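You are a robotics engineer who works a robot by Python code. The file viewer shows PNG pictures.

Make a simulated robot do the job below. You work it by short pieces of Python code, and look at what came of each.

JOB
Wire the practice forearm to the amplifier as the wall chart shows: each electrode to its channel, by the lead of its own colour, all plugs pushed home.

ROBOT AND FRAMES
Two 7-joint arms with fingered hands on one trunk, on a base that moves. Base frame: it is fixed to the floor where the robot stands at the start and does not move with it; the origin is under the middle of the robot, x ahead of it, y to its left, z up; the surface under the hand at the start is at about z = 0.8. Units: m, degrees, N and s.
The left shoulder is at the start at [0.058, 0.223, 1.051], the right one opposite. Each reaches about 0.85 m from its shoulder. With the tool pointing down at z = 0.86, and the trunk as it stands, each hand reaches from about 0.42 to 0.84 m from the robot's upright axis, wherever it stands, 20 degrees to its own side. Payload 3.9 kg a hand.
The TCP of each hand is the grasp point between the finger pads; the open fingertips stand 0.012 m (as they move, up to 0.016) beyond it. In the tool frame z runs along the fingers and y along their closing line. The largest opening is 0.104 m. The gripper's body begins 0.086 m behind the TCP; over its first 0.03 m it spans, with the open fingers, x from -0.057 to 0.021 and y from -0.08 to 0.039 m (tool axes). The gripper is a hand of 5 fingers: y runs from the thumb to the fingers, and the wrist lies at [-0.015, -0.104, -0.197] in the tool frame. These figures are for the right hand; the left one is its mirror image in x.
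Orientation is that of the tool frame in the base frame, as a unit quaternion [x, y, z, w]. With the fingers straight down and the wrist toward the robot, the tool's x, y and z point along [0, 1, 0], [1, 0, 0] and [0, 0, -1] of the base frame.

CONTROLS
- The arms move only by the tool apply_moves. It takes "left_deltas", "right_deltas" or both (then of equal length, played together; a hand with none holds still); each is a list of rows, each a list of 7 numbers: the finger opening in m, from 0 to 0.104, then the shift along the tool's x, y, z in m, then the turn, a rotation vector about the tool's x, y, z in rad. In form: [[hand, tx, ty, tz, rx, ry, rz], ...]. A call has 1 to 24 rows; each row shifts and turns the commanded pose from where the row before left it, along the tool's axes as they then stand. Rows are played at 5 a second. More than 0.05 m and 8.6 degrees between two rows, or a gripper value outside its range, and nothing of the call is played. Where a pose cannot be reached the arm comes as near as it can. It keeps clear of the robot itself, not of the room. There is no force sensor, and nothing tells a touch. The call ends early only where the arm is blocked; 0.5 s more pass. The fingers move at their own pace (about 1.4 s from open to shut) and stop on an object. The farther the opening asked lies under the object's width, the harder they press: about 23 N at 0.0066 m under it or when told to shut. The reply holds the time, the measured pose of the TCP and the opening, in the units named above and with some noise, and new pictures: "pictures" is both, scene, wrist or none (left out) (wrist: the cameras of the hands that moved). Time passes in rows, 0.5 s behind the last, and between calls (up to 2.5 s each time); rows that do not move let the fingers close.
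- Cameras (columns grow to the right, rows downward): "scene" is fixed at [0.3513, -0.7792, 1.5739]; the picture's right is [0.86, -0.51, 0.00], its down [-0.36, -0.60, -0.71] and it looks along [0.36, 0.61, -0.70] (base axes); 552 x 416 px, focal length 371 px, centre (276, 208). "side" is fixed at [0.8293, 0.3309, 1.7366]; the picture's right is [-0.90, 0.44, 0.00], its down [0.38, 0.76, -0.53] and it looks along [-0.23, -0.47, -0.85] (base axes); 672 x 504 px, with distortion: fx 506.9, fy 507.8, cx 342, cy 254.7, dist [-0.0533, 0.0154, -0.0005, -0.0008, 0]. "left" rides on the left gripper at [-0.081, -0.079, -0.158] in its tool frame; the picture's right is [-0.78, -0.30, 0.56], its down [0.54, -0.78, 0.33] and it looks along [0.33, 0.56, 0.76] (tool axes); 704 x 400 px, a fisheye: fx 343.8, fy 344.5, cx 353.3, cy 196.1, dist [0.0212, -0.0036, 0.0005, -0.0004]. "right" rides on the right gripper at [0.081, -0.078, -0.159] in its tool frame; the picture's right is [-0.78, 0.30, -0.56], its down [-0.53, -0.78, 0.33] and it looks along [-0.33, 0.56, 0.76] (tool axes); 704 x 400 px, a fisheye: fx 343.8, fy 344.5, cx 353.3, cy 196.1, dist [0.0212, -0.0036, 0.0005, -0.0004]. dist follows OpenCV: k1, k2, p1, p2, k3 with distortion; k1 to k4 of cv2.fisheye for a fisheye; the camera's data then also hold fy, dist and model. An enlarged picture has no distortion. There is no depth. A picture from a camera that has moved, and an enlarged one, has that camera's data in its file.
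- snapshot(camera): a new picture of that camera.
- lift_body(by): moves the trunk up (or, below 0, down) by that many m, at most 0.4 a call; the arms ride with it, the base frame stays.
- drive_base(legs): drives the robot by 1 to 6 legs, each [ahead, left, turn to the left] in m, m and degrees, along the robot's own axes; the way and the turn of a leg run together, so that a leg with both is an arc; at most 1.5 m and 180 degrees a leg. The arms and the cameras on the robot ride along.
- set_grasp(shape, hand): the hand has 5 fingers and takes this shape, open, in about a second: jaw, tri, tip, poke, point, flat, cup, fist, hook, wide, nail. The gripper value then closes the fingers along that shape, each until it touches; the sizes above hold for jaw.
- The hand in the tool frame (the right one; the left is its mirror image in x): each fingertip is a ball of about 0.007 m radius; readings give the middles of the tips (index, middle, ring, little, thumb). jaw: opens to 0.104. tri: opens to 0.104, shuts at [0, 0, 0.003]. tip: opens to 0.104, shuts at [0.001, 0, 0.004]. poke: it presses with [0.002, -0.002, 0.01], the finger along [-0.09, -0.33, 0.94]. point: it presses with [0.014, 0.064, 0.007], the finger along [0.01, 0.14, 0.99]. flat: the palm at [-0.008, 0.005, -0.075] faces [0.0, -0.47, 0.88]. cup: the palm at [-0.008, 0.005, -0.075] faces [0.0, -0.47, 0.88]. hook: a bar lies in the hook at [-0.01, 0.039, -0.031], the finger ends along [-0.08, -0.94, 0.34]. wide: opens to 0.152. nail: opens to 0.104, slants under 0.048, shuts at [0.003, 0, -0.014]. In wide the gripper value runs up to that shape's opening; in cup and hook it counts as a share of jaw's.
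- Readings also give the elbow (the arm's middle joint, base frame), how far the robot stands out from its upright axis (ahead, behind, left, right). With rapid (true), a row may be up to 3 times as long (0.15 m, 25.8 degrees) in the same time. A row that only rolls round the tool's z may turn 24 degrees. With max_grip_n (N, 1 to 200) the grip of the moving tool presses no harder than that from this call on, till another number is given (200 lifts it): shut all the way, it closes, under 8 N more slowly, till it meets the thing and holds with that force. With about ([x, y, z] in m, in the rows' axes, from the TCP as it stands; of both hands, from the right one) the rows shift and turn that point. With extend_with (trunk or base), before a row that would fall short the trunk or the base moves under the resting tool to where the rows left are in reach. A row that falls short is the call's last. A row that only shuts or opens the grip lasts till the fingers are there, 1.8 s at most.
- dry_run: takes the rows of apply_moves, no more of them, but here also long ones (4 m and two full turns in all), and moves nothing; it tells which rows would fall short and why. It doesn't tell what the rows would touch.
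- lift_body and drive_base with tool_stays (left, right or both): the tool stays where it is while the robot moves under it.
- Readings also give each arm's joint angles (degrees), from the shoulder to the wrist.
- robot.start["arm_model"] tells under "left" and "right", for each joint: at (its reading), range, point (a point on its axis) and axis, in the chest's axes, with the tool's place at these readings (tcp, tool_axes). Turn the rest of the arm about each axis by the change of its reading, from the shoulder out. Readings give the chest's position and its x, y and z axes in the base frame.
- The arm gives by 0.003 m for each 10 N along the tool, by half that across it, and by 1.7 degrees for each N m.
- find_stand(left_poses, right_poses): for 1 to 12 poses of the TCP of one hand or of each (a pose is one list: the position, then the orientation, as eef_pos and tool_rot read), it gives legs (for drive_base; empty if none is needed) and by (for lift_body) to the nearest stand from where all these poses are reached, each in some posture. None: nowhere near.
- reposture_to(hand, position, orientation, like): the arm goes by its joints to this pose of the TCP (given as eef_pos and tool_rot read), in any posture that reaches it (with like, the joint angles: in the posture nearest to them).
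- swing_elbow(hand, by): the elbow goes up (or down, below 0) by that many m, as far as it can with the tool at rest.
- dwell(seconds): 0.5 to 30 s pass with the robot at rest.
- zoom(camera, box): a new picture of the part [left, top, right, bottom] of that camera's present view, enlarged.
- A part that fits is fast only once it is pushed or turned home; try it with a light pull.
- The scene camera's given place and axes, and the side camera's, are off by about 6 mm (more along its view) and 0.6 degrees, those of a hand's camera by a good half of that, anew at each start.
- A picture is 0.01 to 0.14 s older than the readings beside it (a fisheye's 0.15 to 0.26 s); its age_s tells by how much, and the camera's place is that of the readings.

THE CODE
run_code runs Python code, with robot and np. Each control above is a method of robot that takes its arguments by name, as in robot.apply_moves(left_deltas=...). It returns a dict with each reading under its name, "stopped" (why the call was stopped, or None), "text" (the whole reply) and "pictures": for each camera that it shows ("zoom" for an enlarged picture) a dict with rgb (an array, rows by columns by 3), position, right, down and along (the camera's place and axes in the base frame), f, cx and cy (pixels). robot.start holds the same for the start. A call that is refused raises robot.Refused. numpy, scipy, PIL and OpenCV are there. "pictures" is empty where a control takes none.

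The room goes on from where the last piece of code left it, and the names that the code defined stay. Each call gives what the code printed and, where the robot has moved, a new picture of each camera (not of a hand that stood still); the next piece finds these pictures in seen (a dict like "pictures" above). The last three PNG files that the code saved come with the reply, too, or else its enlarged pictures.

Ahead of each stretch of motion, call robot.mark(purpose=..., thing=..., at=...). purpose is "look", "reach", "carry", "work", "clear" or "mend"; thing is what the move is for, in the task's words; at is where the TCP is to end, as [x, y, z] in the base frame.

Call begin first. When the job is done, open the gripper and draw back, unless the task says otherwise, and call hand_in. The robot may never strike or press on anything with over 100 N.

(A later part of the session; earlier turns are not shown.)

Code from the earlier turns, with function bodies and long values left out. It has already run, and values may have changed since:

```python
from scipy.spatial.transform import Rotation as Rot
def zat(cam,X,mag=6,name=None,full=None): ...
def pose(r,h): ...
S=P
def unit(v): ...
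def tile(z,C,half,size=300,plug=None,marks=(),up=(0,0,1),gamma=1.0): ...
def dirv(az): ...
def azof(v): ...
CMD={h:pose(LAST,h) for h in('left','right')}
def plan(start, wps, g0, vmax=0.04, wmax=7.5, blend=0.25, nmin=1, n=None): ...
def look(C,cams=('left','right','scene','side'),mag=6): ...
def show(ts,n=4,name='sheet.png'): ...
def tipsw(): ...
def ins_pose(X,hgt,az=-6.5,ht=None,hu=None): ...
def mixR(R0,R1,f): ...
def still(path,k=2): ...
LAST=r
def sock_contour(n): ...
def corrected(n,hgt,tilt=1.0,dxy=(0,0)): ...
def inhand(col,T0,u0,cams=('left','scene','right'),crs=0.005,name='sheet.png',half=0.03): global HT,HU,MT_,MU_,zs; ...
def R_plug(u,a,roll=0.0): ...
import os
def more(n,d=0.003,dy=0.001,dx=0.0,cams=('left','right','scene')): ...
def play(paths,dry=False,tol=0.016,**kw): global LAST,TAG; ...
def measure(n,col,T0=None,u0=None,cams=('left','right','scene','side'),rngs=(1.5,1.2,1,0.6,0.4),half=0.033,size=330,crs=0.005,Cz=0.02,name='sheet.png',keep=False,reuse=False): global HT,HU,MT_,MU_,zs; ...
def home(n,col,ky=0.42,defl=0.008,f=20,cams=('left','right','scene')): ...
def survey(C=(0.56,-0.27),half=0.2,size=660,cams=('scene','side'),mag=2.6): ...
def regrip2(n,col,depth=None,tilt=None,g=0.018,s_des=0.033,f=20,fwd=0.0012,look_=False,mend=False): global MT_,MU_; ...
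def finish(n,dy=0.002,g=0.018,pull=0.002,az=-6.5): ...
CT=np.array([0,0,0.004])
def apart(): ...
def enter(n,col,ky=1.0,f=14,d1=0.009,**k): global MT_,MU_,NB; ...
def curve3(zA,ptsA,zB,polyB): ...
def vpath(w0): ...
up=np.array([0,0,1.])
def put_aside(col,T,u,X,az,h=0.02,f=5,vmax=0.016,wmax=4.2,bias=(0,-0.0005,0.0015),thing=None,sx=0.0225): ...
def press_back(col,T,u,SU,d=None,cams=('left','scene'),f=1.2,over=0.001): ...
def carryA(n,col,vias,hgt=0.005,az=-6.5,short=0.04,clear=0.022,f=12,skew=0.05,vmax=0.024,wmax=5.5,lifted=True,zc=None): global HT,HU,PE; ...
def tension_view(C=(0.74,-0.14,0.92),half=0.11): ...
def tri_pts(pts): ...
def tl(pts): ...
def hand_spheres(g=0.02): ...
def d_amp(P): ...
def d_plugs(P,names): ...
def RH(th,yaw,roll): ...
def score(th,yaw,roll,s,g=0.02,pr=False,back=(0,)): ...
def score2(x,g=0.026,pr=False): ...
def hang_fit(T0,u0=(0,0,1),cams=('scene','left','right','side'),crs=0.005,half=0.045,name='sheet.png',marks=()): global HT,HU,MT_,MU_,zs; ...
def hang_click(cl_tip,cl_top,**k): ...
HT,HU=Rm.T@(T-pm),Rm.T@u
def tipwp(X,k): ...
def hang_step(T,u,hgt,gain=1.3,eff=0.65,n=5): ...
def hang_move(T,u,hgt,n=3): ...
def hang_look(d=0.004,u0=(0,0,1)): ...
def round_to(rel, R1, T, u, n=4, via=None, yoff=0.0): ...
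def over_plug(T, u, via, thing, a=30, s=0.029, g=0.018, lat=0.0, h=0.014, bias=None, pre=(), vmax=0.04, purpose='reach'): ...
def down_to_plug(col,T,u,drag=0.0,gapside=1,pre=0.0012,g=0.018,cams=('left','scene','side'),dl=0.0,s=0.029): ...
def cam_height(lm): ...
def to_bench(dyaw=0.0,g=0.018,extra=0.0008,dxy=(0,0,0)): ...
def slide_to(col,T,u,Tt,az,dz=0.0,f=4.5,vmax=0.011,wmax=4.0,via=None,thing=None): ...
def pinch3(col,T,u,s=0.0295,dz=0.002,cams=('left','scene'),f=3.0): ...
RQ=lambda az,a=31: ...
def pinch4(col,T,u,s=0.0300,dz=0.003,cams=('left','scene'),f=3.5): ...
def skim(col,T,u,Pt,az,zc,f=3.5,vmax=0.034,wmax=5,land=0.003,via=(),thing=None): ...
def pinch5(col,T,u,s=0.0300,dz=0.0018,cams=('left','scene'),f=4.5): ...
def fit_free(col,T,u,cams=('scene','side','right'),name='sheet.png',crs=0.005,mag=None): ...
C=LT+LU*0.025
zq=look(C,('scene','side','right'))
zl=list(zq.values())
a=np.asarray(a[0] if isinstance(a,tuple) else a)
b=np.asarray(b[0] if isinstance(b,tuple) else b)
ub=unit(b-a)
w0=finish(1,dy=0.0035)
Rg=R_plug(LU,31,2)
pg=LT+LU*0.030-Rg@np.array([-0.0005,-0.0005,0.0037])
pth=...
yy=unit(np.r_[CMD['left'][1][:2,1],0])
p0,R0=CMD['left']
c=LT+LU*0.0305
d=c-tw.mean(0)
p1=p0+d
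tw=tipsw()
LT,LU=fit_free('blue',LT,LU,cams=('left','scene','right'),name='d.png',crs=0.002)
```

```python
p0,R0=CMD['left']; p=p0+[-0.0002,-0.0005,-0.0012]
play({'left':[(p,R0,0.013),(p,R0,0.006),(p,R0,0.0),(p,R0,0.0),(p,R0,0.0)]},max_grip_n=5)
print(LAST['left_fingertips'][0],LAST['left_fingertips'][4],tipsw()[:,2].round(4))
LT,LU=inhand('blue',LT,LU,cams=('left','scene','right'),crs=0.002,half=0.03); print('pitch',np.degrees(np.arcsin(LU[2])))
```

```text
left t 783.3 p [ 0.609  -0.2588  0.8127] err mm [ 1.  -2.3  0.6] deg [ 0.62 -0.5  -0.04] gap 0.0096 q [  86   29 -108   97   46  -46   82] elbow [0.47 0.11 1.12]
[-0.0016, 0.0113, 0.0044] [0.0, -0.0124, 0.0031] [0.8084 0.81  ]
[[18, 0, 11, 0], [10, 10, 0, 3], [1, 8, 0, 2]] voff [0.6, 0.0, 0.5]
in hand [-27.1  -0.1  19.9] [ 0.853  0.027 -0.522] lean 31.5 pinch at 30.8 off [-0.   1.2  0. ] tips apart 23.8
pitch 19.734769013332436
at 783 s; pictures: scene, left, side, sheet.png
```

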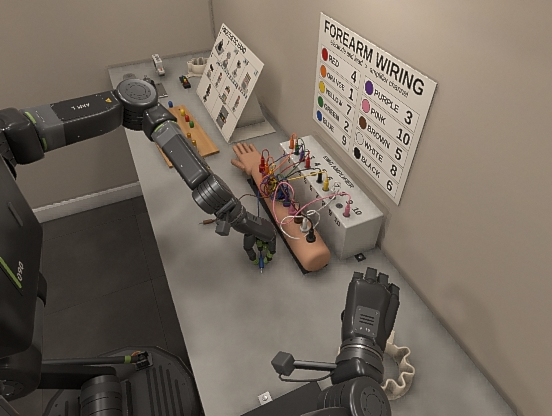

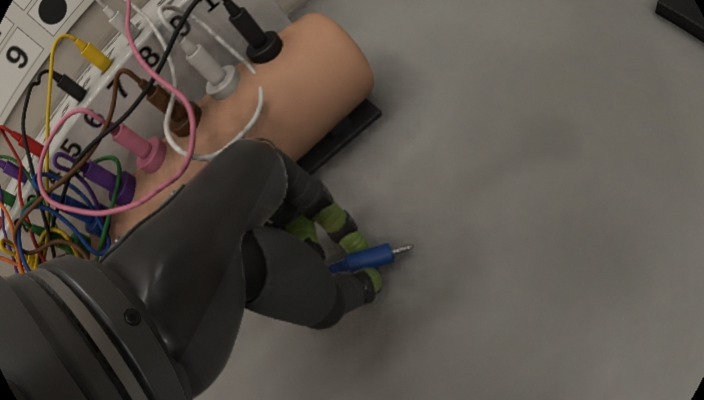

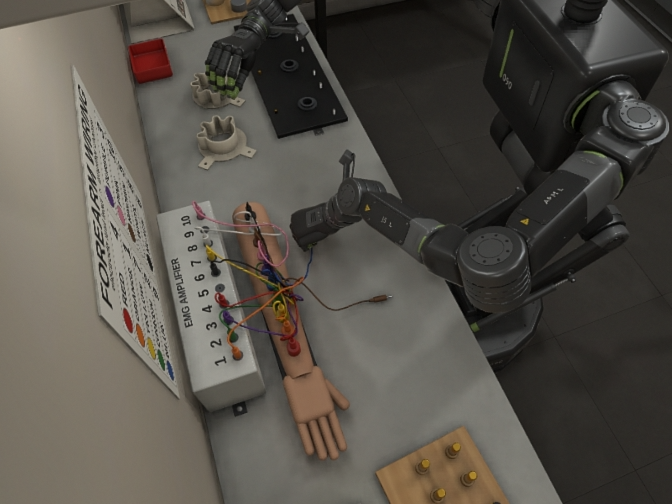

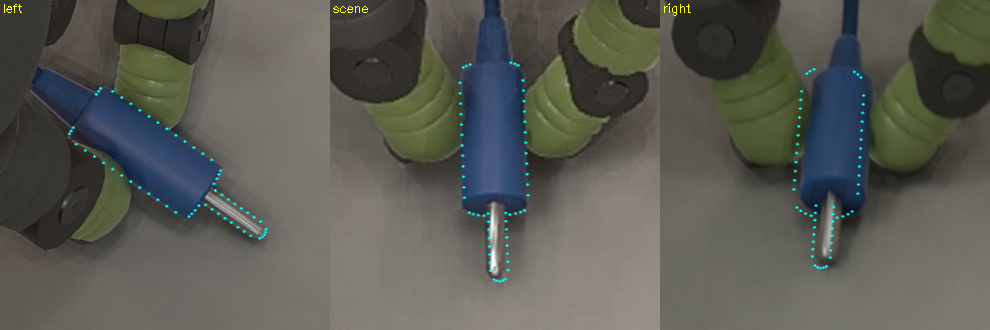

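```python
C=S[9]+[-0.02,0,0.02]; z3=[zat(c,C,5) for c in ('scene','side','right')]; show([tile(z,C,0.06,440,gamma=0.7,marks=[sock_contour(9)[0][28:56:2]]) for z in z3],3)
p0,R0=CMD['left']; p1,R1=ins_pose(S[9],0.005)
pth=plan((p0+up*0.014,R0),[((0.61,-0.258,0.90),mixR(R0,R1,0.4)),((0.665,-0.268,1.0),mixR(R0,R1,0.9)),(p1+[-0.06,0.007,0.05],R1),(p1+up*0.035,R1),(p1-up*0.02,R1)],0.0,vmax=0.024,wmax=5.5,blend=0.5)
r=play({'left':[(p0+up*0.014,R0,0.0)]+pth},dry=True)
```

```text
DRY 28 every row is in reach
left fingertips at the last pose, as now bent (base frame): [[0.816, -0.301, 0.946], [0.774, -0.281, 0.982], [0.776, -0.278, 1.001], [0.778, -0.277, 1.014], [0.819, -0.278, 0.946]]
at 783 s; pictures: scene, side, sheet.png
```

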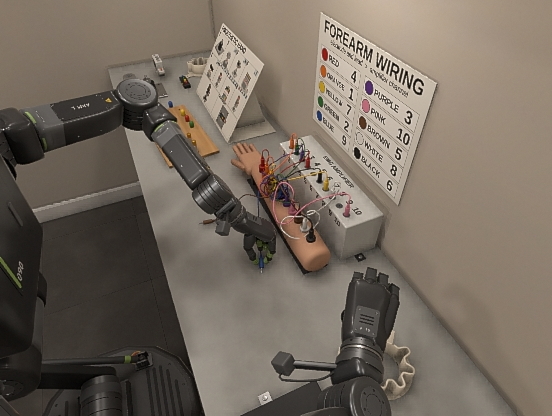

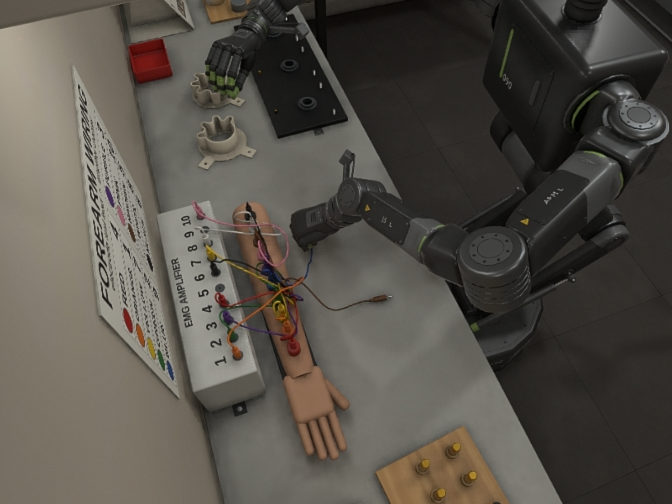

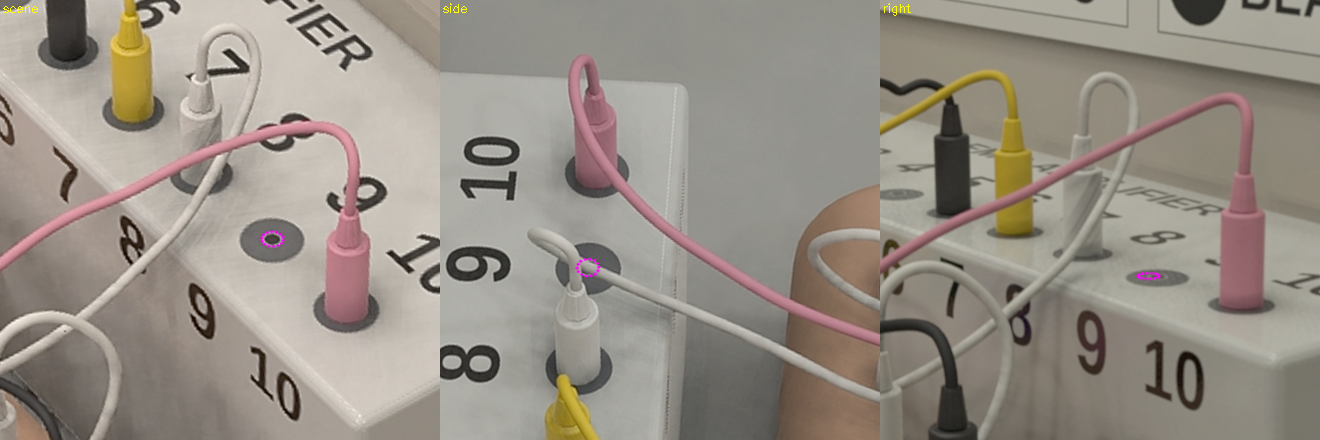

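```python
print(S[9])
print('pink'); o=curve3(z3[0],[(352,170),(335,135),(305,127),(260,135),(200,155),(130,188),(60,222)],z3[1],[(153,90),(143,58),(133,90),(145,140),(190,200),(260,255),(350,305),(439,338)])
print('white'); o=curve3(z3[0],[(225,30),(255,60),(240,130),(205,195),(160,245),(90,310)],z3[1],[(135,280),(125,245),(93,232),(110,250),(150,268),(230,305),(340,355),(439,397)])
```

```text
[ 0.8179 -0.2882  0.9282]
pink
[ 0.82  -0.317  0.972] 0.0
[ 0.82 -0.31  0.98] 0.0
[ 0.818 -0.3    0.977] 0.1
[ 0.812 -0.289  0.971] 0.3
[ 0.801 -0.277  0.963] 0.4
[ 0.784 -0.267  0.955] 0.1
[ 0.766 -0.259  0.947] 0.0
white
[ 0.829 -0.257  0.979] 0.1
[ 0.832 -0.266  0.972] 0.0
[ 0.823 -0.27   0.954] 0.1
[ 0.807 -0.272  0.94 ] 0.2
[ 0.792 -0.27   0.93 ] 0.1
[ 0.769 -0.266  0.916] 0.3
at 783 s; pictures: none, as the robot has not moved
```

```python
p0,R0=CMD['left']; s=(CT-HT)@HU; c=HT+HU*s; c[1]=-0.0003; hu=unit([HU[0],0.04,HU[2]]); ht=c-hu*s
p1,R1=ins_pose(S[9],0.0055,ht=ht,hu=hu); p1=p1+[-0.0005,0.0015,-0.0005]; fw_=dirv(-6.5); pl=p0+up*0.014
pth=[(p0+up*0.001,R0,0.0),(p0+up*0.005,R0,0.0),(pl,R0,0.0)]+still(plan((pl,R0),[((0.61,-0.256,0.90),mixR(R0,R1,0.4)),((0.665,-0.268,0.995),mixR(R0,R1,0.9)),(p1-fw_*0.068+up*0.032,R1),(p1-fw_*0.034+up*0.007,R1),(p1,R1)],0.0,vmax=0.024,wmax=5.5,blend=0.4),2)
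robot.mark(purpose='carry',thing='blue plug to channel 9',at=list(map(float,p1)))
r=play({'left':pth},max_grip_n=13,hold=True); HT,HU=ht,hu; print(len(pth),r['left_fingertips'][0],r['left_fingertips'][4])
T,u=measure(9,'blue',crs=0.004,half=0.033,name='in.png')
C=np.array([0.74,-0.19,0.91])
show([tile(zat(c,C,3.0),C,0.135,660,gamma=0.8) for c in ('scene','side')],2)
```

```text
left t 790.1 p [ 0.8137 -0.29    0.9678] err mm [-0.9 -3.4  1.1] deg [ 0.17 -0.44 -0.32] gap 0.0061 q [ 101   19 -121   68   11   -4   31] elbow [0.48 0.05 1.2 ]
30 [-0.0039, 0.0096, 0.0043] [0.0009, -0.0096, 0.0036]
L [-0.   0.1 -0.7] 0.29 0.24  | R [0.  0.3 0.8] 0.31 0.23  | 
inliers [[11, 16, 12, 5], [6, 16, 8, 5], [0, 7, 0, 2], [4, 10, 1, 2]] voff [0.06, 0.47, 0.08, 0.02]
in hand lean 30.7 skew 8.6 pinch at 32.5 out -4.8 | TIP-HOLE mm [-5.47  1.12  4.64] tilt deg [-0.5 -6.5] tool-CMD [-1.1 -4.4  0.4]
at 790 s; pictures: scene, left, side, in.png, sheet.png
```

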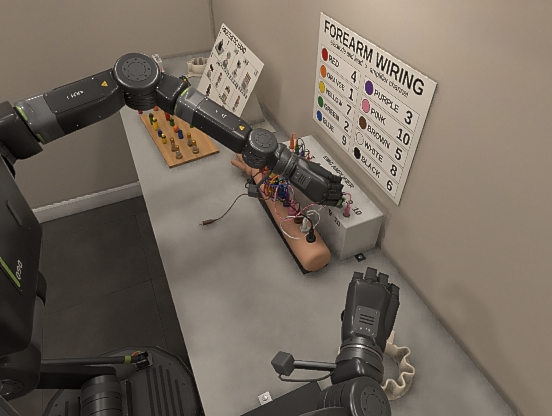

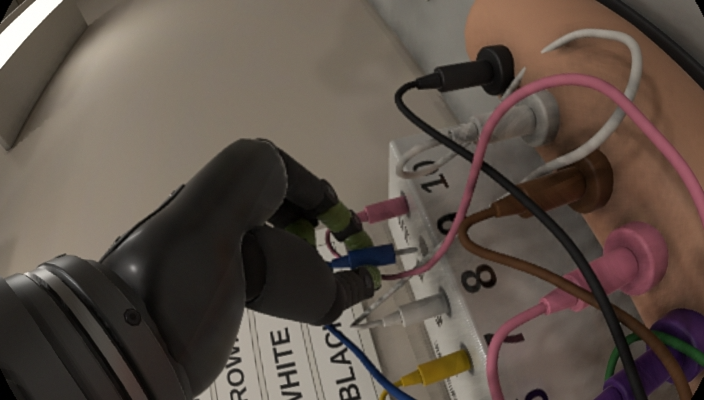

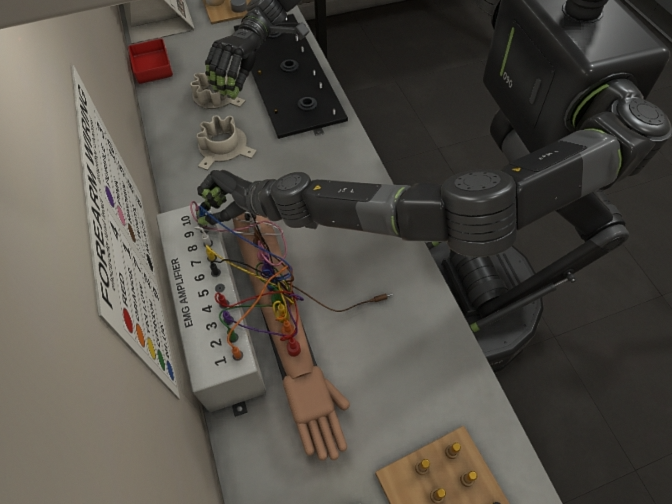

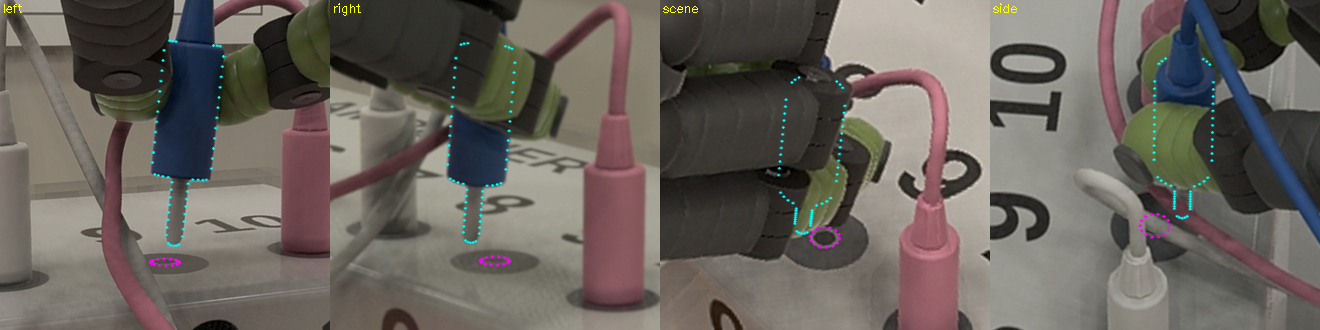

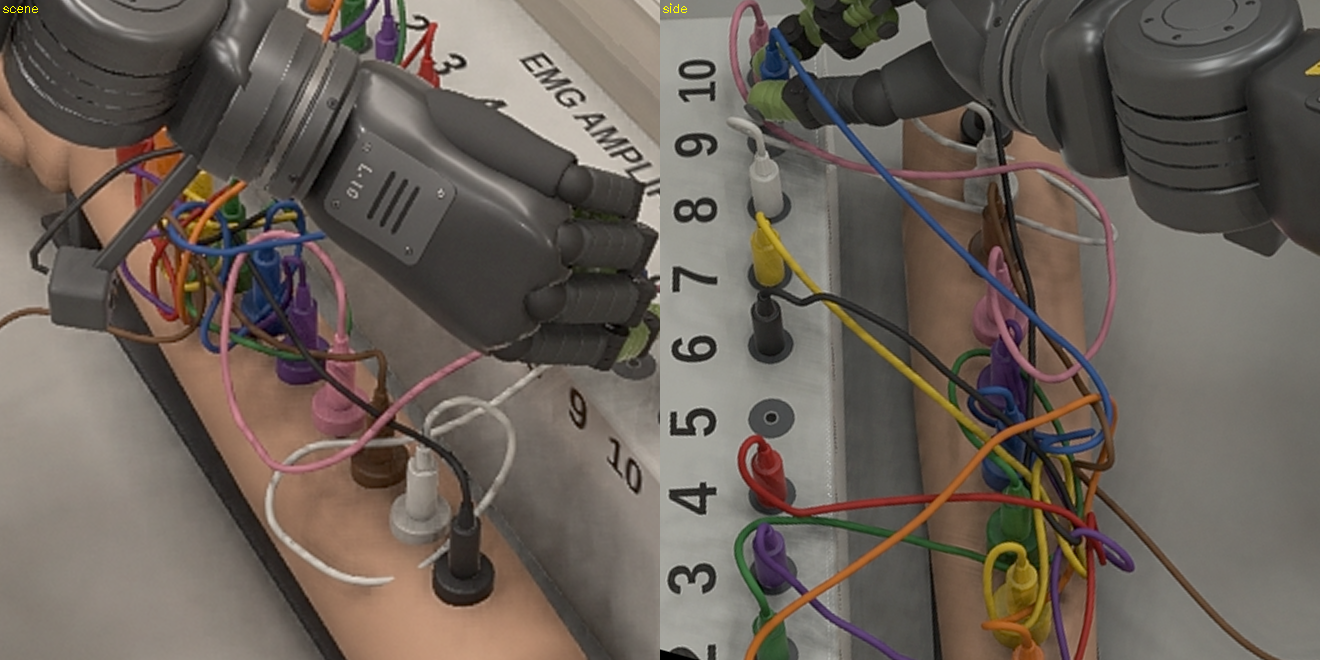

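```python
p1,R1=corrected(9,0.0018,tilt=0.7); p0,R0=CMD['left']
play({'left':[(p0+(p1-p0)*k+up*h,mixR(R0,R1,k),0.0) for k,h in ((0.4,0.001),(0.85,0.001),(1,0),(1,0))]},max_grip_n=8,hold=True); print(LAST['left_fingertips'][0],LAST['left_fingertips'][4])
T,u=measure(9,'blue',T0=S[9]+[0,0,0.002],u0=unit([0,-0.03,1]),crs=0.002,half=0.03,rngs=(2,1.5,1,0.6,0.4),name='hv.png')
if np.hypot(*(T-S[9])[:2])<0.0022 and np.hypot(*u[:2])<0.07: print(enter(9,'blue',f=9,d1=0.009))
```

```text
left t 791.0 p [ 0.8183 -0.2888  0.9664] err mm [-1.9 -3.8  2.7] deg [ 0.5  -0.49 -0.2 ] gap 0.0069 q [  96   21 -114   67    8   -3   30] elbow [0.48 0.06 1.17]
[-0.0008, 0.0101, 0.0039] [-0.0001, -0.0106, 0.0027]
L [-0.6 -1.1 -0.3] 0.27 0.24 NO | R [ 0.1 -0.   0.3] 0.28 0.21  | 
inliers [[12, 16, 14, 5], [7, 15, 8, 5], [0, 11, 0, 5], [4, 8, 0, 4]] voff [0.68, 0.33, 0.03, 0.01]
in hand lean 30.5 skew 6.2 pinch at 31.5 out -3.5 | TIP-HOLE mm [-0.05 -0.36  3.66] tilt deg [ 0.2 -0. ] tool-CMD [-2.2 -3.2  1.7]
left t 792.6 p [ 0.8197 -0.289   0.9545] err mm [-0.5 -5.5  3.5] deg [ 0.51 -0.32 -0.2 ] gap 0.003 q [  93   21 -112   66    7   -2   28] elbow [0.48 0.06 1.16]
[-0.0009  0.0106  0.0058] [ 0.0016 -0.0093  0.0033] apart 20.2
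L [-1.5 -2.  -1.7] 0.16 0.15 NO | R [-0.5  0.6  0.2] 0.17 0.15  | 
inliers [[9, 15, 12, 0], [4, 16, 8, 1], [0, 6, 0, 0], [4, 11, 0, 1]] voff [0.07, 0.2, 0.04, 0.01]
in hand lean 28.7 skew 5.0 pinch at 30.4 out -2.3 | TIP-HOLE mm [ 0.09 -0.81 -6.94] tilt deg [2.2 1. ] tool-CMD [-2.  -3.9  2.5]
True
at 793 s; pictures: scene, left, side, hv.png, in.png
```

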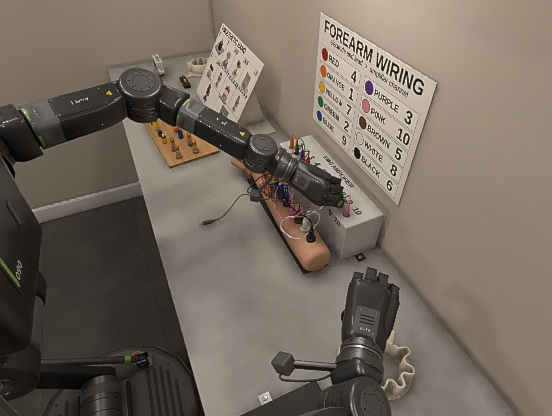

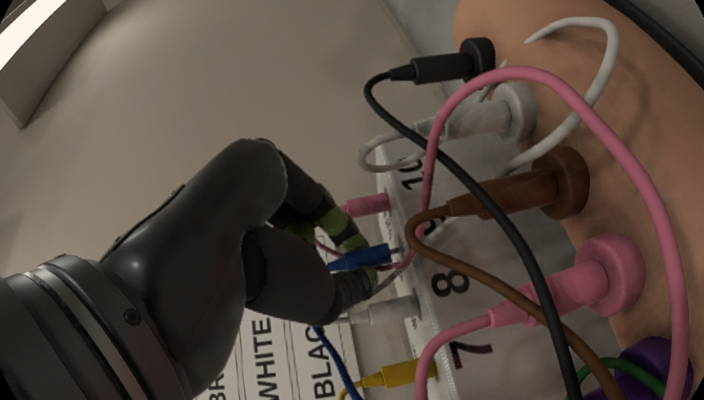

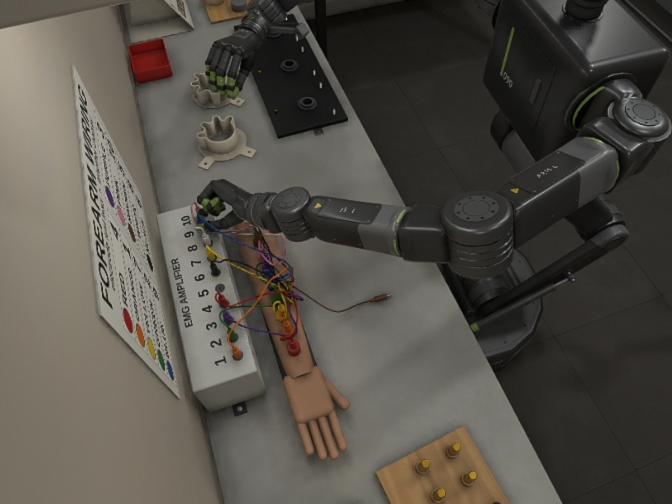

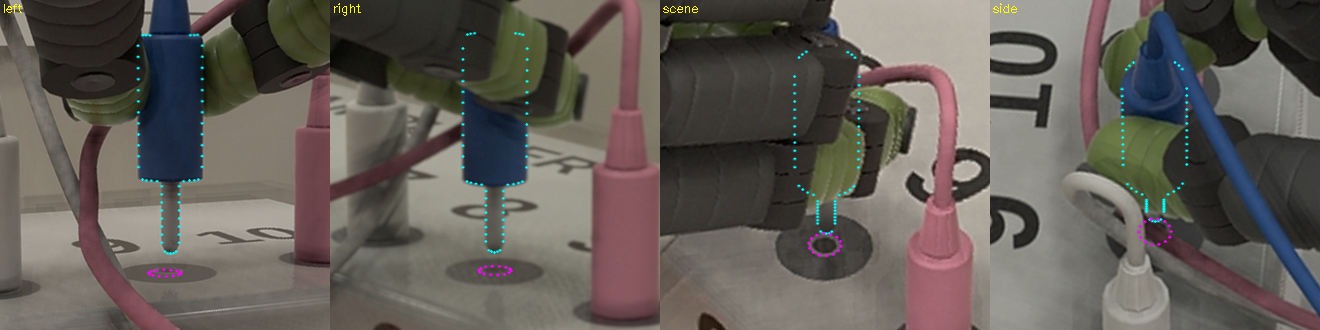

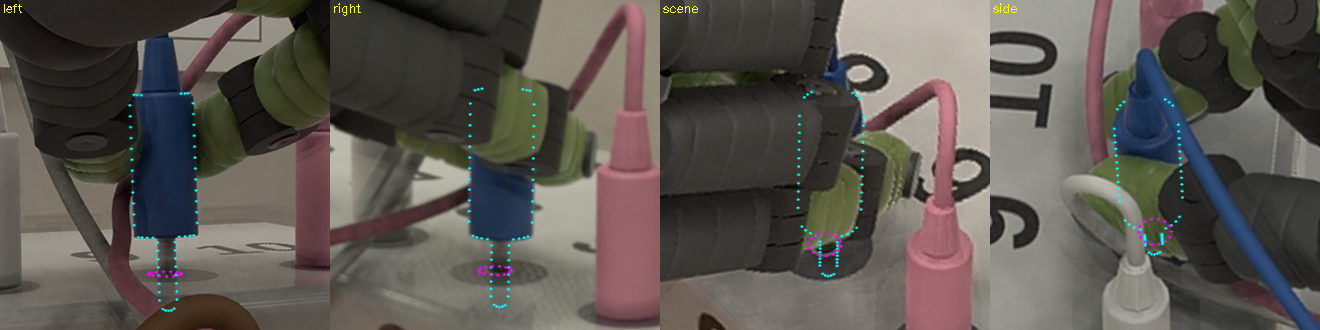

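```python
sh=np.array([-0.0008,-0.0025,0.0009]); CMD['left']=(CMD['left'][0]+sh,CMD['left'][1]); NB=np.array([-0.0012,-0.001,0.0008])
MT_=S[9]+[0,0,-0.007]; MU_=unit([0.01,0.01,1])
ap=regrip2(9,'blue',look_=True,s_des=0.0335)
s=(CT-HT)@HU; out=(HT+HU*s-CT)@unit([-HU[2],0,HU[0]]); print(s,out)
```

```text
shift [-4.7  1.5  2.2] unload [ 1.5 -2.   1.8]
left t 794.8 p [ 0.8166 -0.2876  0.958 ] err mm [ 0.4 -1.1  2.1] deg [ 0.51 -0.42 -0.19] gap 0.0031 q [  94   22 -113   67    7   -3   29] elbow [0.48 0.07 1.16]
[-0.0006  0.0075  0.0046] [ 0.0009 -0.0088  0.0036] apart 16.4
L [-1.5 -2.  -1.9] 0.15 0.12 NO | R [ 2.  -1.4  2.2] 0.14 0.13 NO | 
inliers [[13, 11, 8, 4], [3, 12, 5, 0], [0, 4, 0, 4], [1, 10, 1, 2]] voff [0.37, 0.96, 0.02, 0.01]
in hand lean 33.8 skew 5.2 pinch at 34.3 out -3.3 | TIP-HOLE mm [ 0.11 -0.54 -8.16] tilt deg [-2.8  1.5] tool-CMD [ 0.  -1.2  0.5]
0.034252064173715034 -0.0033418240496718523
at 795 s; pictures: scene, left, side, re.png
```

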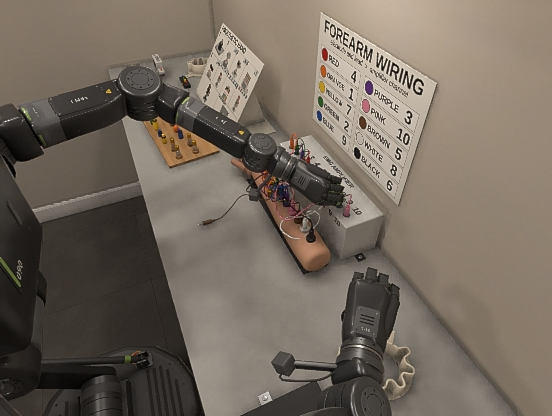

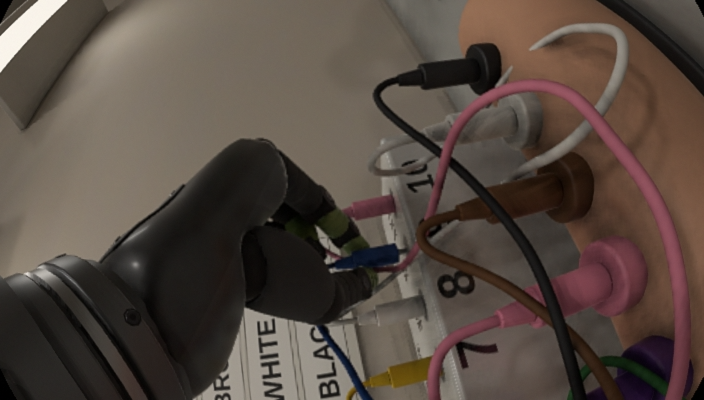

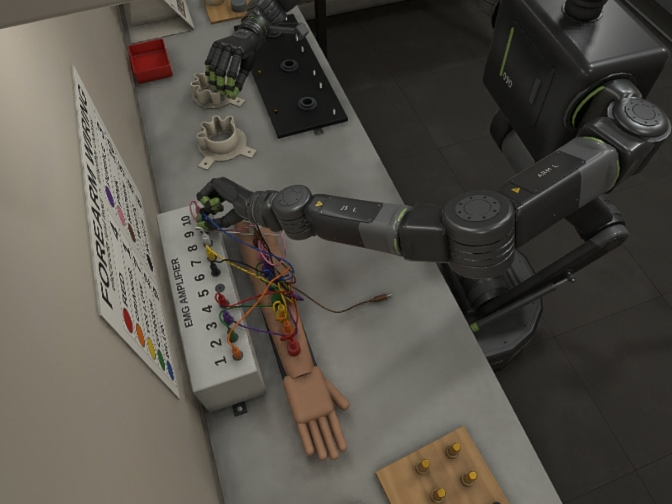

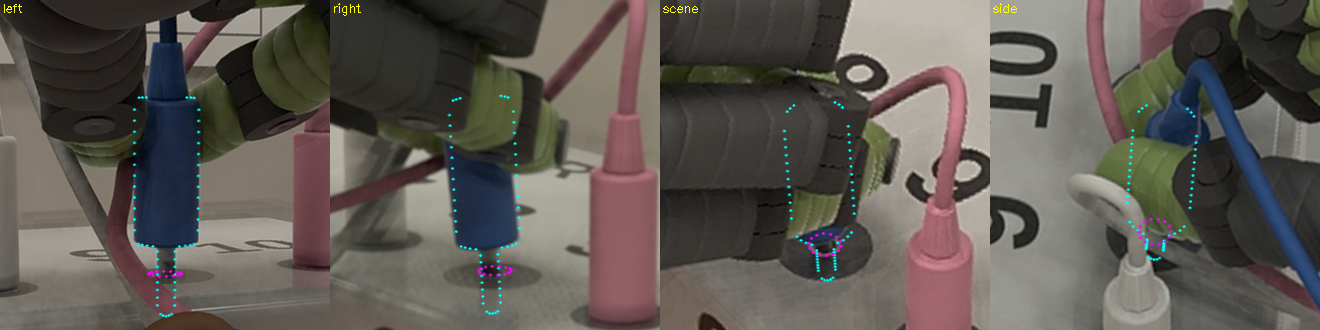

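```python
print((tipsw()-S[9]).round(4))
NB=np.array([0.0,-0.001,0.0015])
ap=regrip2(9,'blue',depth=0.008,tilt=(-0.085,0.035),look_=True,s_des=0.032,fwd=-0.0004,f=14,mend=True)
s=(CT-HT)@HU; out=(HT+HU*s-CT)@unit([-HU[2],0,HU[0]]); print(s,out,(tipsw()-S[9]).round(4))
```

```text
[[ 0.0014 -0.0075  0.0278]
 [ 0.0033  0.0088  0.0278]]
shift [-4.7  1.1 -3.2] unload [ 0.4 -0.1  0.6]
left t 797.7 p [ 0.8134 -0.2883  0.9549] err mm [ 1.5 -2.8  1.6] deg [ 0.51 -0.42 -0.19] gap 0.0005 q [  94   22 -112   69    7   -4   28] elbow [0.48 0.07 1.16]
[-0.0039  0.0113  0.0051] [ 0.0052 -0.0098  0.0025] apart 23.1
L [-2.1 -2.8 -3.4] 0.20 0.17 NO | R [ 0.6 -0.8 -0.5] 0.15 0.14 NO | 
inliers [[9, 12, 7, 3], [5, 12, 8, 0], [0, 5, 0, 5], [4, 3, 0, 4]] voff [0.78, 0.65, 0.01, 0.01]
in hand lean 35.9 skew 7.6 pinch at 32.3 out -0.5 | TIP-HOLE mm [-1.02 -1.49 -6.85] tilt deg [-5.3 -0.5] tool-CMD [-0.9 -3.   2.3]
0.03228881290814497 -0.0005094624440821632 [[-0.0035 -0.0122  0.022 ]
 [ 0.0015  0.0094  0.0288]]
at 798 s; pictures: scene, left, side, re.png
```

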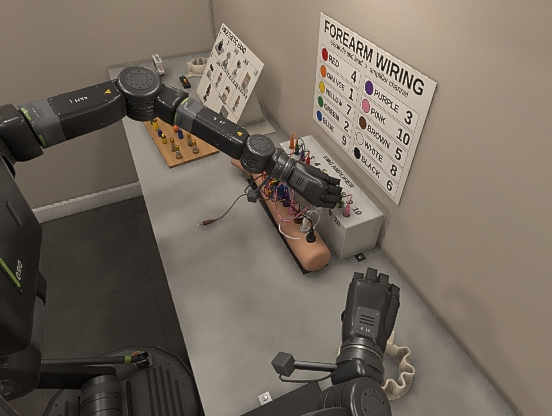

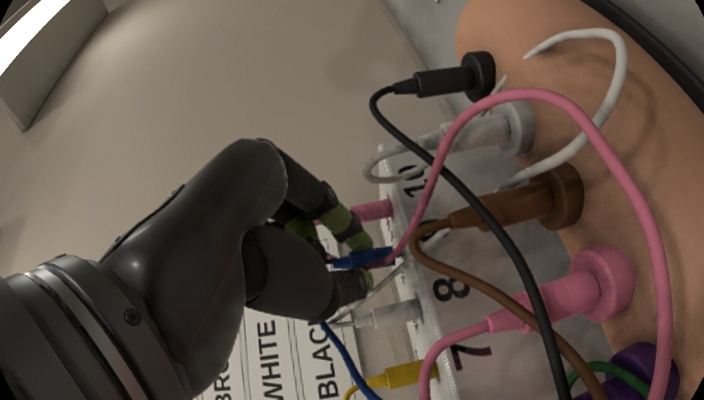

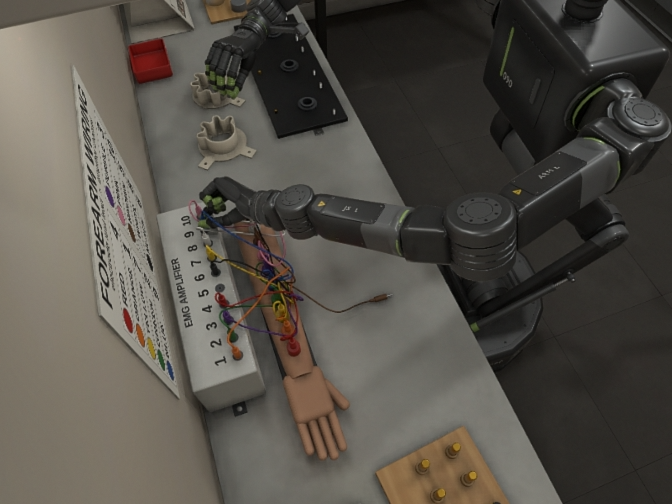

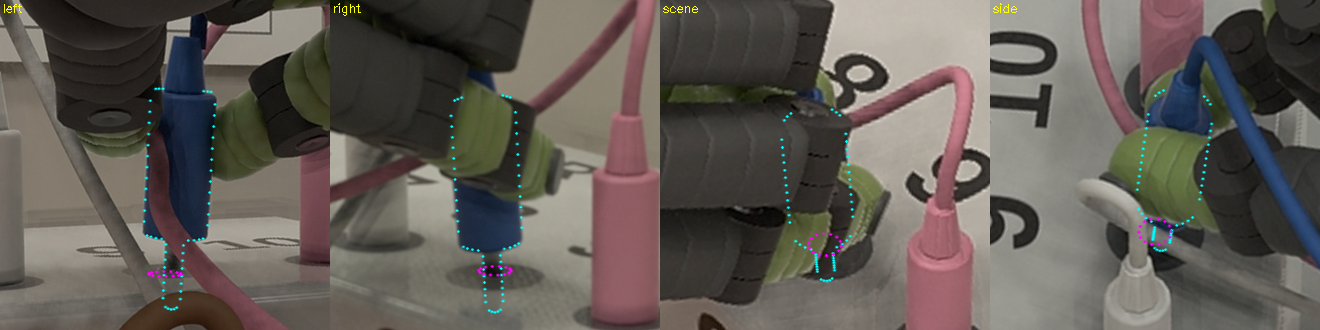

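```python
p0,R0=CMD['left']; pm,_=pose(LAST,'left'); b=np.array([0.0005,-0.002,0.0018])
u_=unit([-0.085,0.03,1]); c=S[9]-[0,0,0.004]+u_*0.0405
pg=c-R0@np.array([0,0,0.004])-b; print((pg-p0)*1000)
robot.mark(purpose='mend',thing='blue plug in channel 9: take it at its shoulder, clear of the pink lead',at=list(map(float,pg)))
play({'left':[(p0,R0,0.018),(p0+(pg-p0)*0.4,R0,0.018),(p0+(pg-p0)*0.85,R0,0.018),(pg,R0,0.018)]})
T,u=measure(9,'blue',T0=S[9]+[0.0003,0,-0.008],u0=u_,crs=0,half=0.034,rngs=(2,1.5,1,0.6,0.4),name='re.png',keep=True,Cz=0.024)
print((tipsw()-S[9]).round(4))
```

```text
[-1.3506  1.1775 11.454 ]
left t 799.6 p [ 0.8103 -0.2855  0.965 ] err mm [-0.3 -1.1  0.2] deg [ 0.51 -0.32 -0.2 ] gap 0.019 q [  96   23 -114   70    8   -4   29] elbow [0.48 0.07 1.17]
L [-0.   0.8 -2.5] 0.16 0.14 NO | R [-1.2  1.1 -0.5] 0.17 0.16 NO | 
inliers [[17, 11, 7, 1], [17, 12, 8, 0], [0, 5, 0, 3], [7, 15, 2, 4]] voff [0.54, 0.55, 0.02, 0.0]
in hand lean 35.8 skew 6.3 pinch at 41.6 out 1.4 | TIP-HOLE mm [ 0.04 -0.16 -8.2 ] tilt deg [-4.8  0.5] tool-CMD [-0.6 -0.9 -1.4]
[[-0.0069 -0.0144  0.0365]
 [-0.0043  0.0203  0.0326]]
at 800 s; pictures: scene, left, side, re.png
```

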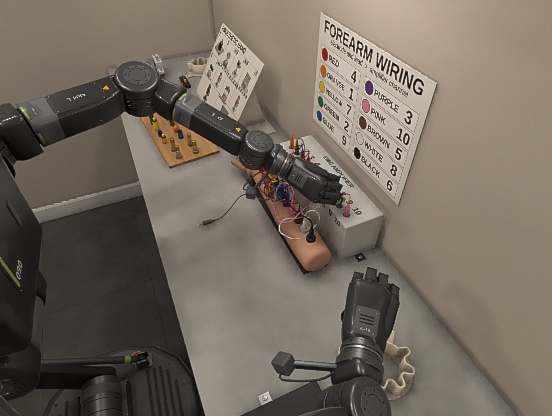

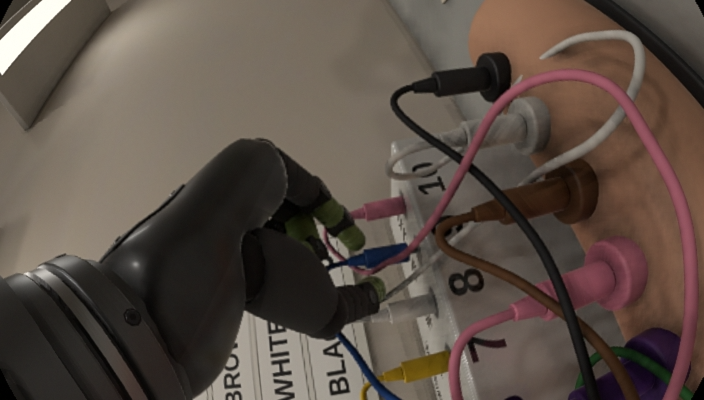

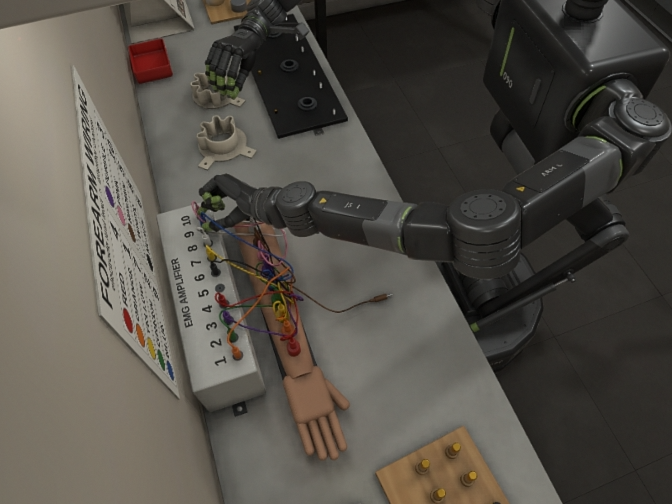

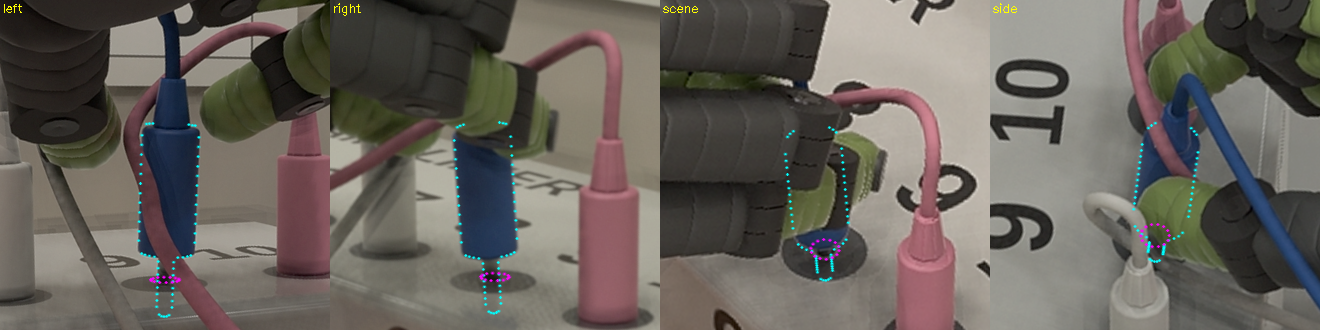

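```python
p0,R0=CMD['left']; tw=tipsw(); fw_=dirv(-6.5)
Dr=Rot.from_rotvec(fw_*np.radians(5.5)).as_matrix(); R1=Dr@R0; print('thumb side rises',(R1[:,1][2],R0[:,1][2]))
c0=p0+R0@CT; d=np.array([0.0015,-0.002,0.0065]); p1=c0+d-R1@CT
play({'left':[((p0+p1)/2+up*0.001,mixR(R0,R1,0.6),0.018),(p1,R1,0.015),(p1,R1,0.008),(p1,R1,0.0),(p1+[0.0012,0,-0.002],R1,0.0),(p1+[0.0025,0,-0.0045],R1,0.0),(p1+[0.003,0,-0.005],R1,0.0)]},max_grip_n=2.5)
print(LAST['left_fingertips'][0],LAST['left_fingertips'][4],apart(),(tipsw()-S[9]).round(4))
T,u=measure(9,'blue',T0=S[9]+[0.0,0,-0.008],u0=unit([-0.02,0,1]),crs=0,half=0.034,rngs=(2,1.5,1,0.6,0.4),name='re.png',keep=True,Cz=0.024)
```

```text
thumb side rises (np.float64(0.023986011693128237), np.float64(0.11969374349745568))
left t 807.5 p [ 0.8148 -0.2886  0.9675] err mm [-0.2 -2.   1.2] deg [ 0.52 -0.4  -0.38] gap 0.0106 q [ 102   18 -123   68   12   -4   30] elbow [0.48 0.05 1.19]
[-0.0012, 0.0097, 0.0026] [-0.0005, -0.0115, 0.0026] 0.021211553455605273 [[-0.0026 -0.0102  0.0371]
 [ 0.0003  0.0108  0.0374]]
L [-1.6 -2.4 -1.3] 0.18 0.15 NO | R [-1.   1.  -0.3] 0.16 0.15  | 
inliers [[21, 14, 8, 0], [12, 16, 8, 0], [0, 4, 2, 4], [0, 11, 4, 2]] voff [0.81, 0.35, 0.02, 0.03]
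in hand lean 31.2 skew 2.2 pinch at 44.2 out 0.1 | TIP-HOLE mm [ 0.08 -0.81 -7.88] tilt deg [-0.7 -1.3] tool-CMD [-1.  -2.3  0.3]
at 811 s; pictures: scene, left, side, re.png
```

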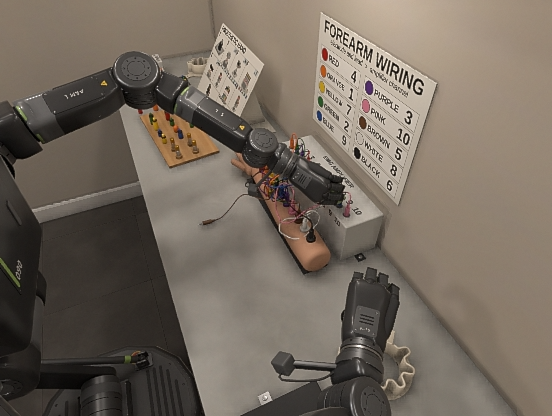

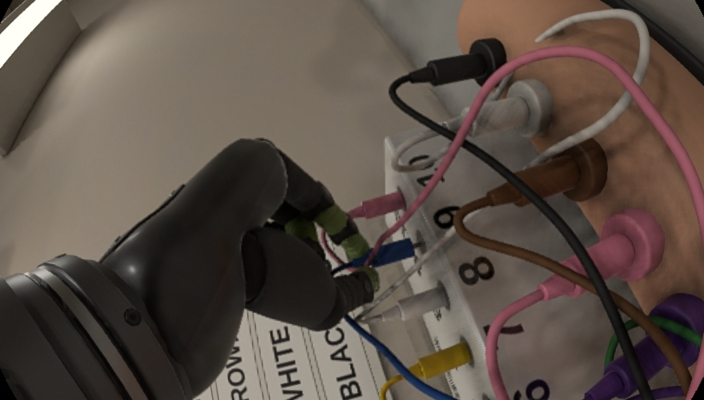

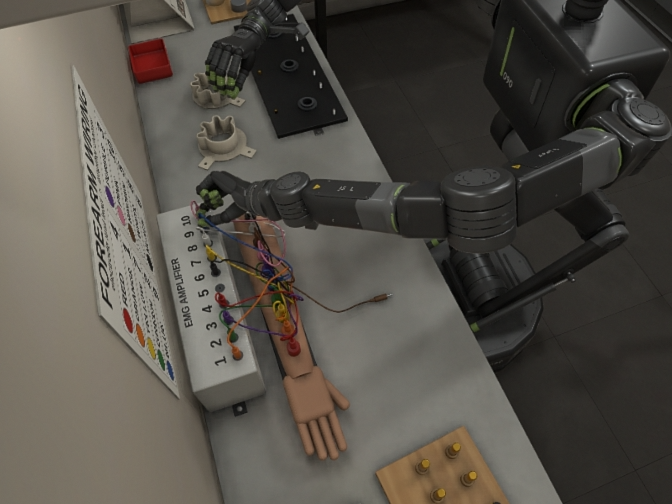

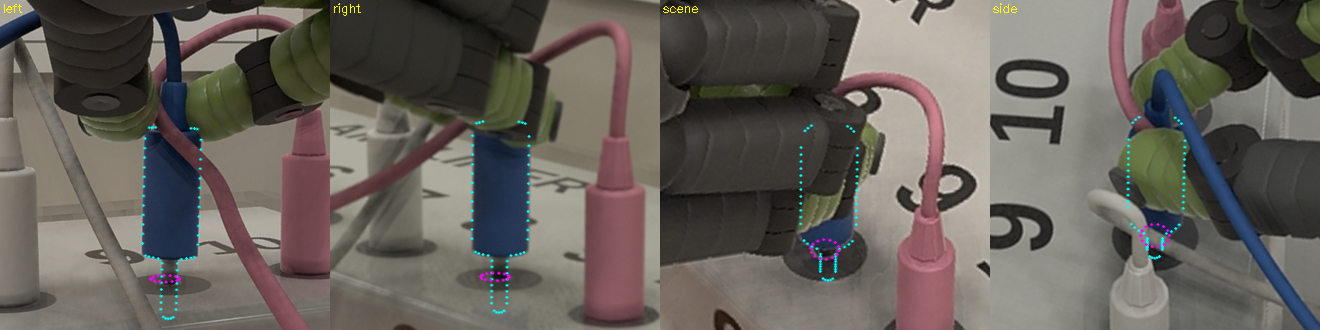

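```python
MT_=S[9]+[0,0,-0.0079]; MU_=unit([-0.01,-0.02,1]); home(9,'blue',defl=0.0105,f=16)
```

```text
left t 814.0 p [ 0.8137 -0.2852  0.9592] err mm [-1.6 -3.5 10.1] deg [-0.09 -1.04 -0.3 ] gap 0.0016 q [  99   20 -120   68   10   -5   29] elbow [0.48 0.05 1.18]
D 17.2 [-0.0011, 0.0091, 0.0056] [0.0016, -0.0085, 0.0026]
at 814 s; pictures: scene, left, side, sheet.png
```

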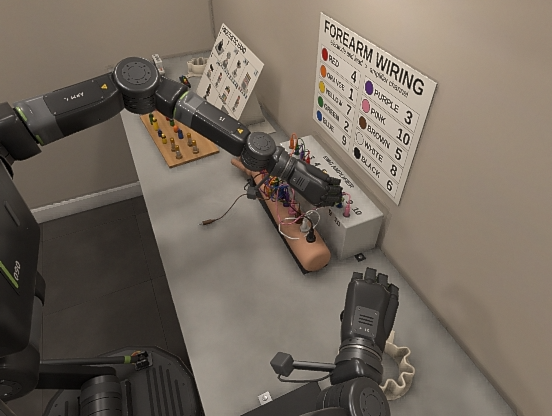

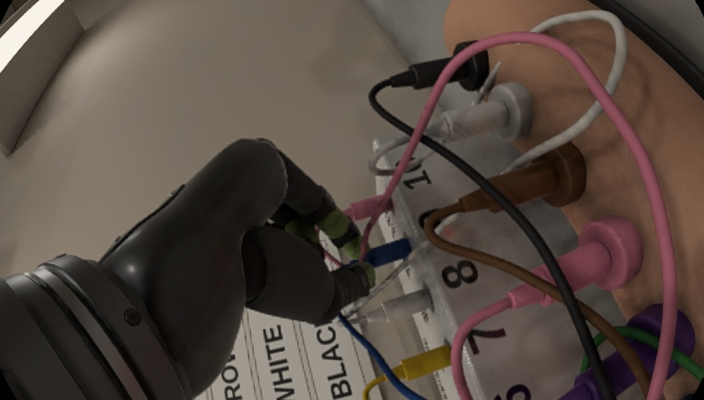

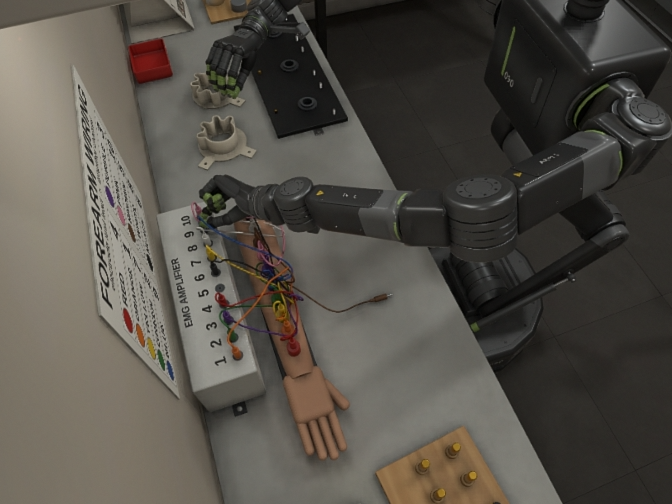

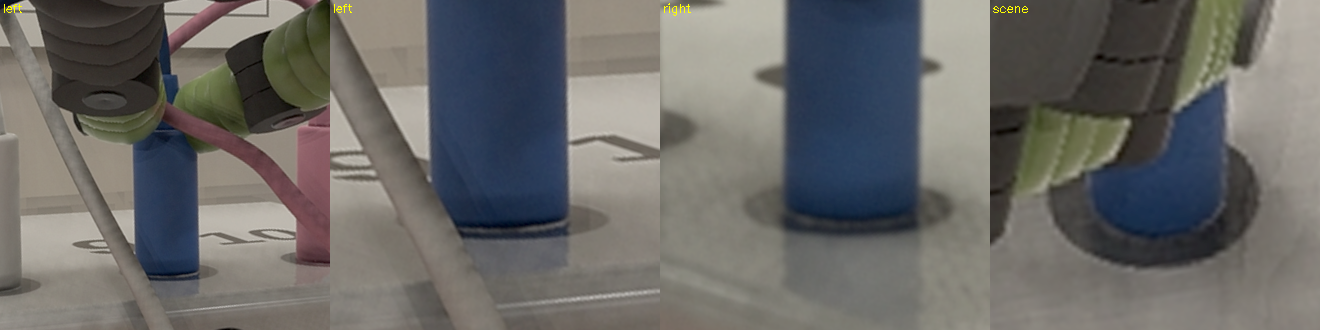

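```python
more(9,d=0.0025,dy=0.0008,dx=0.0005)
```

```text
left t 814.7 p [ 0.8138 -0.2851  0.959 ] err mm [-2.  -4.2 12.4] deg [-0.19 -1.03 -0.36] gap 0.0016 q [  98   20 -119   68   10   -5   29] elbow [0.48 0.06 1.18]
[-0.0011, 0.0091, 0.0056] [0.0021, -0.0069, 0.0017]
at 815 s; pictures: scene, side, sheet.png
```

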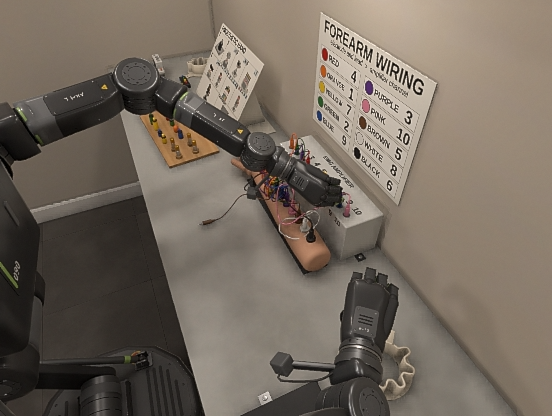

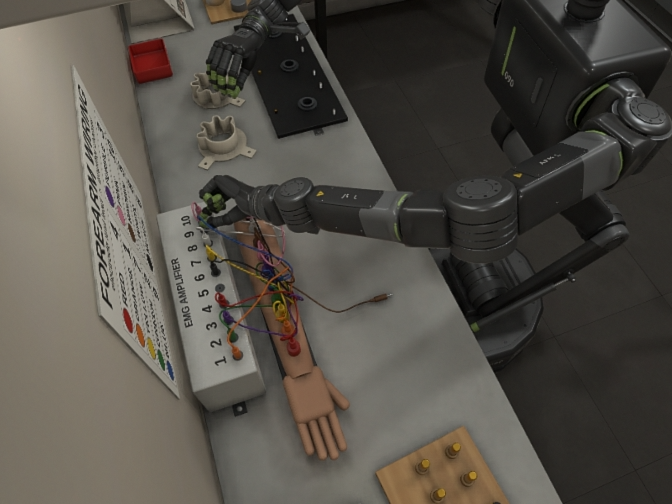

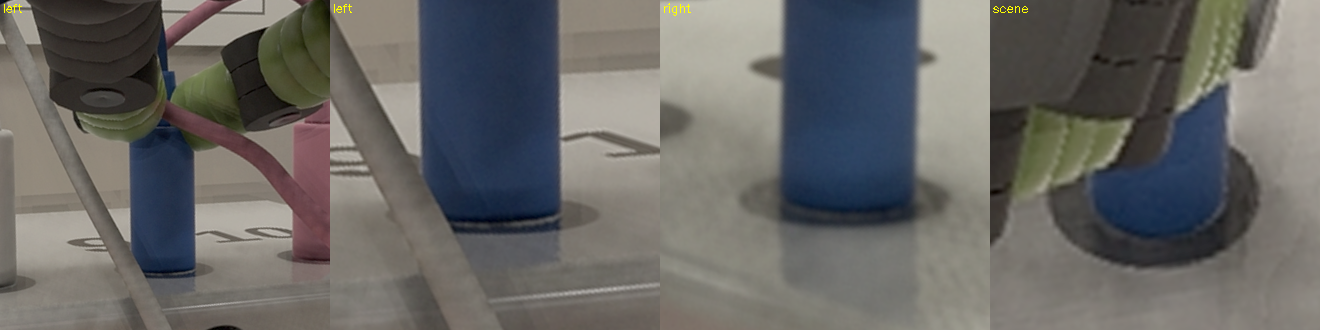

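```python
survey(np.array([0.62,-0.10,0.805]),0.15); os.rename('sheet.png','sv.png')
C=np.array([0.74,-0.14,0.91]); zk=[zat(c,C,3.6) for c in ('scene','right','side')]; show([tile(z,C,0.11,660,gamma=0.7) for z in zk],2)
```

```text
at 815 s; pictures: sv.png, sheet.png
```

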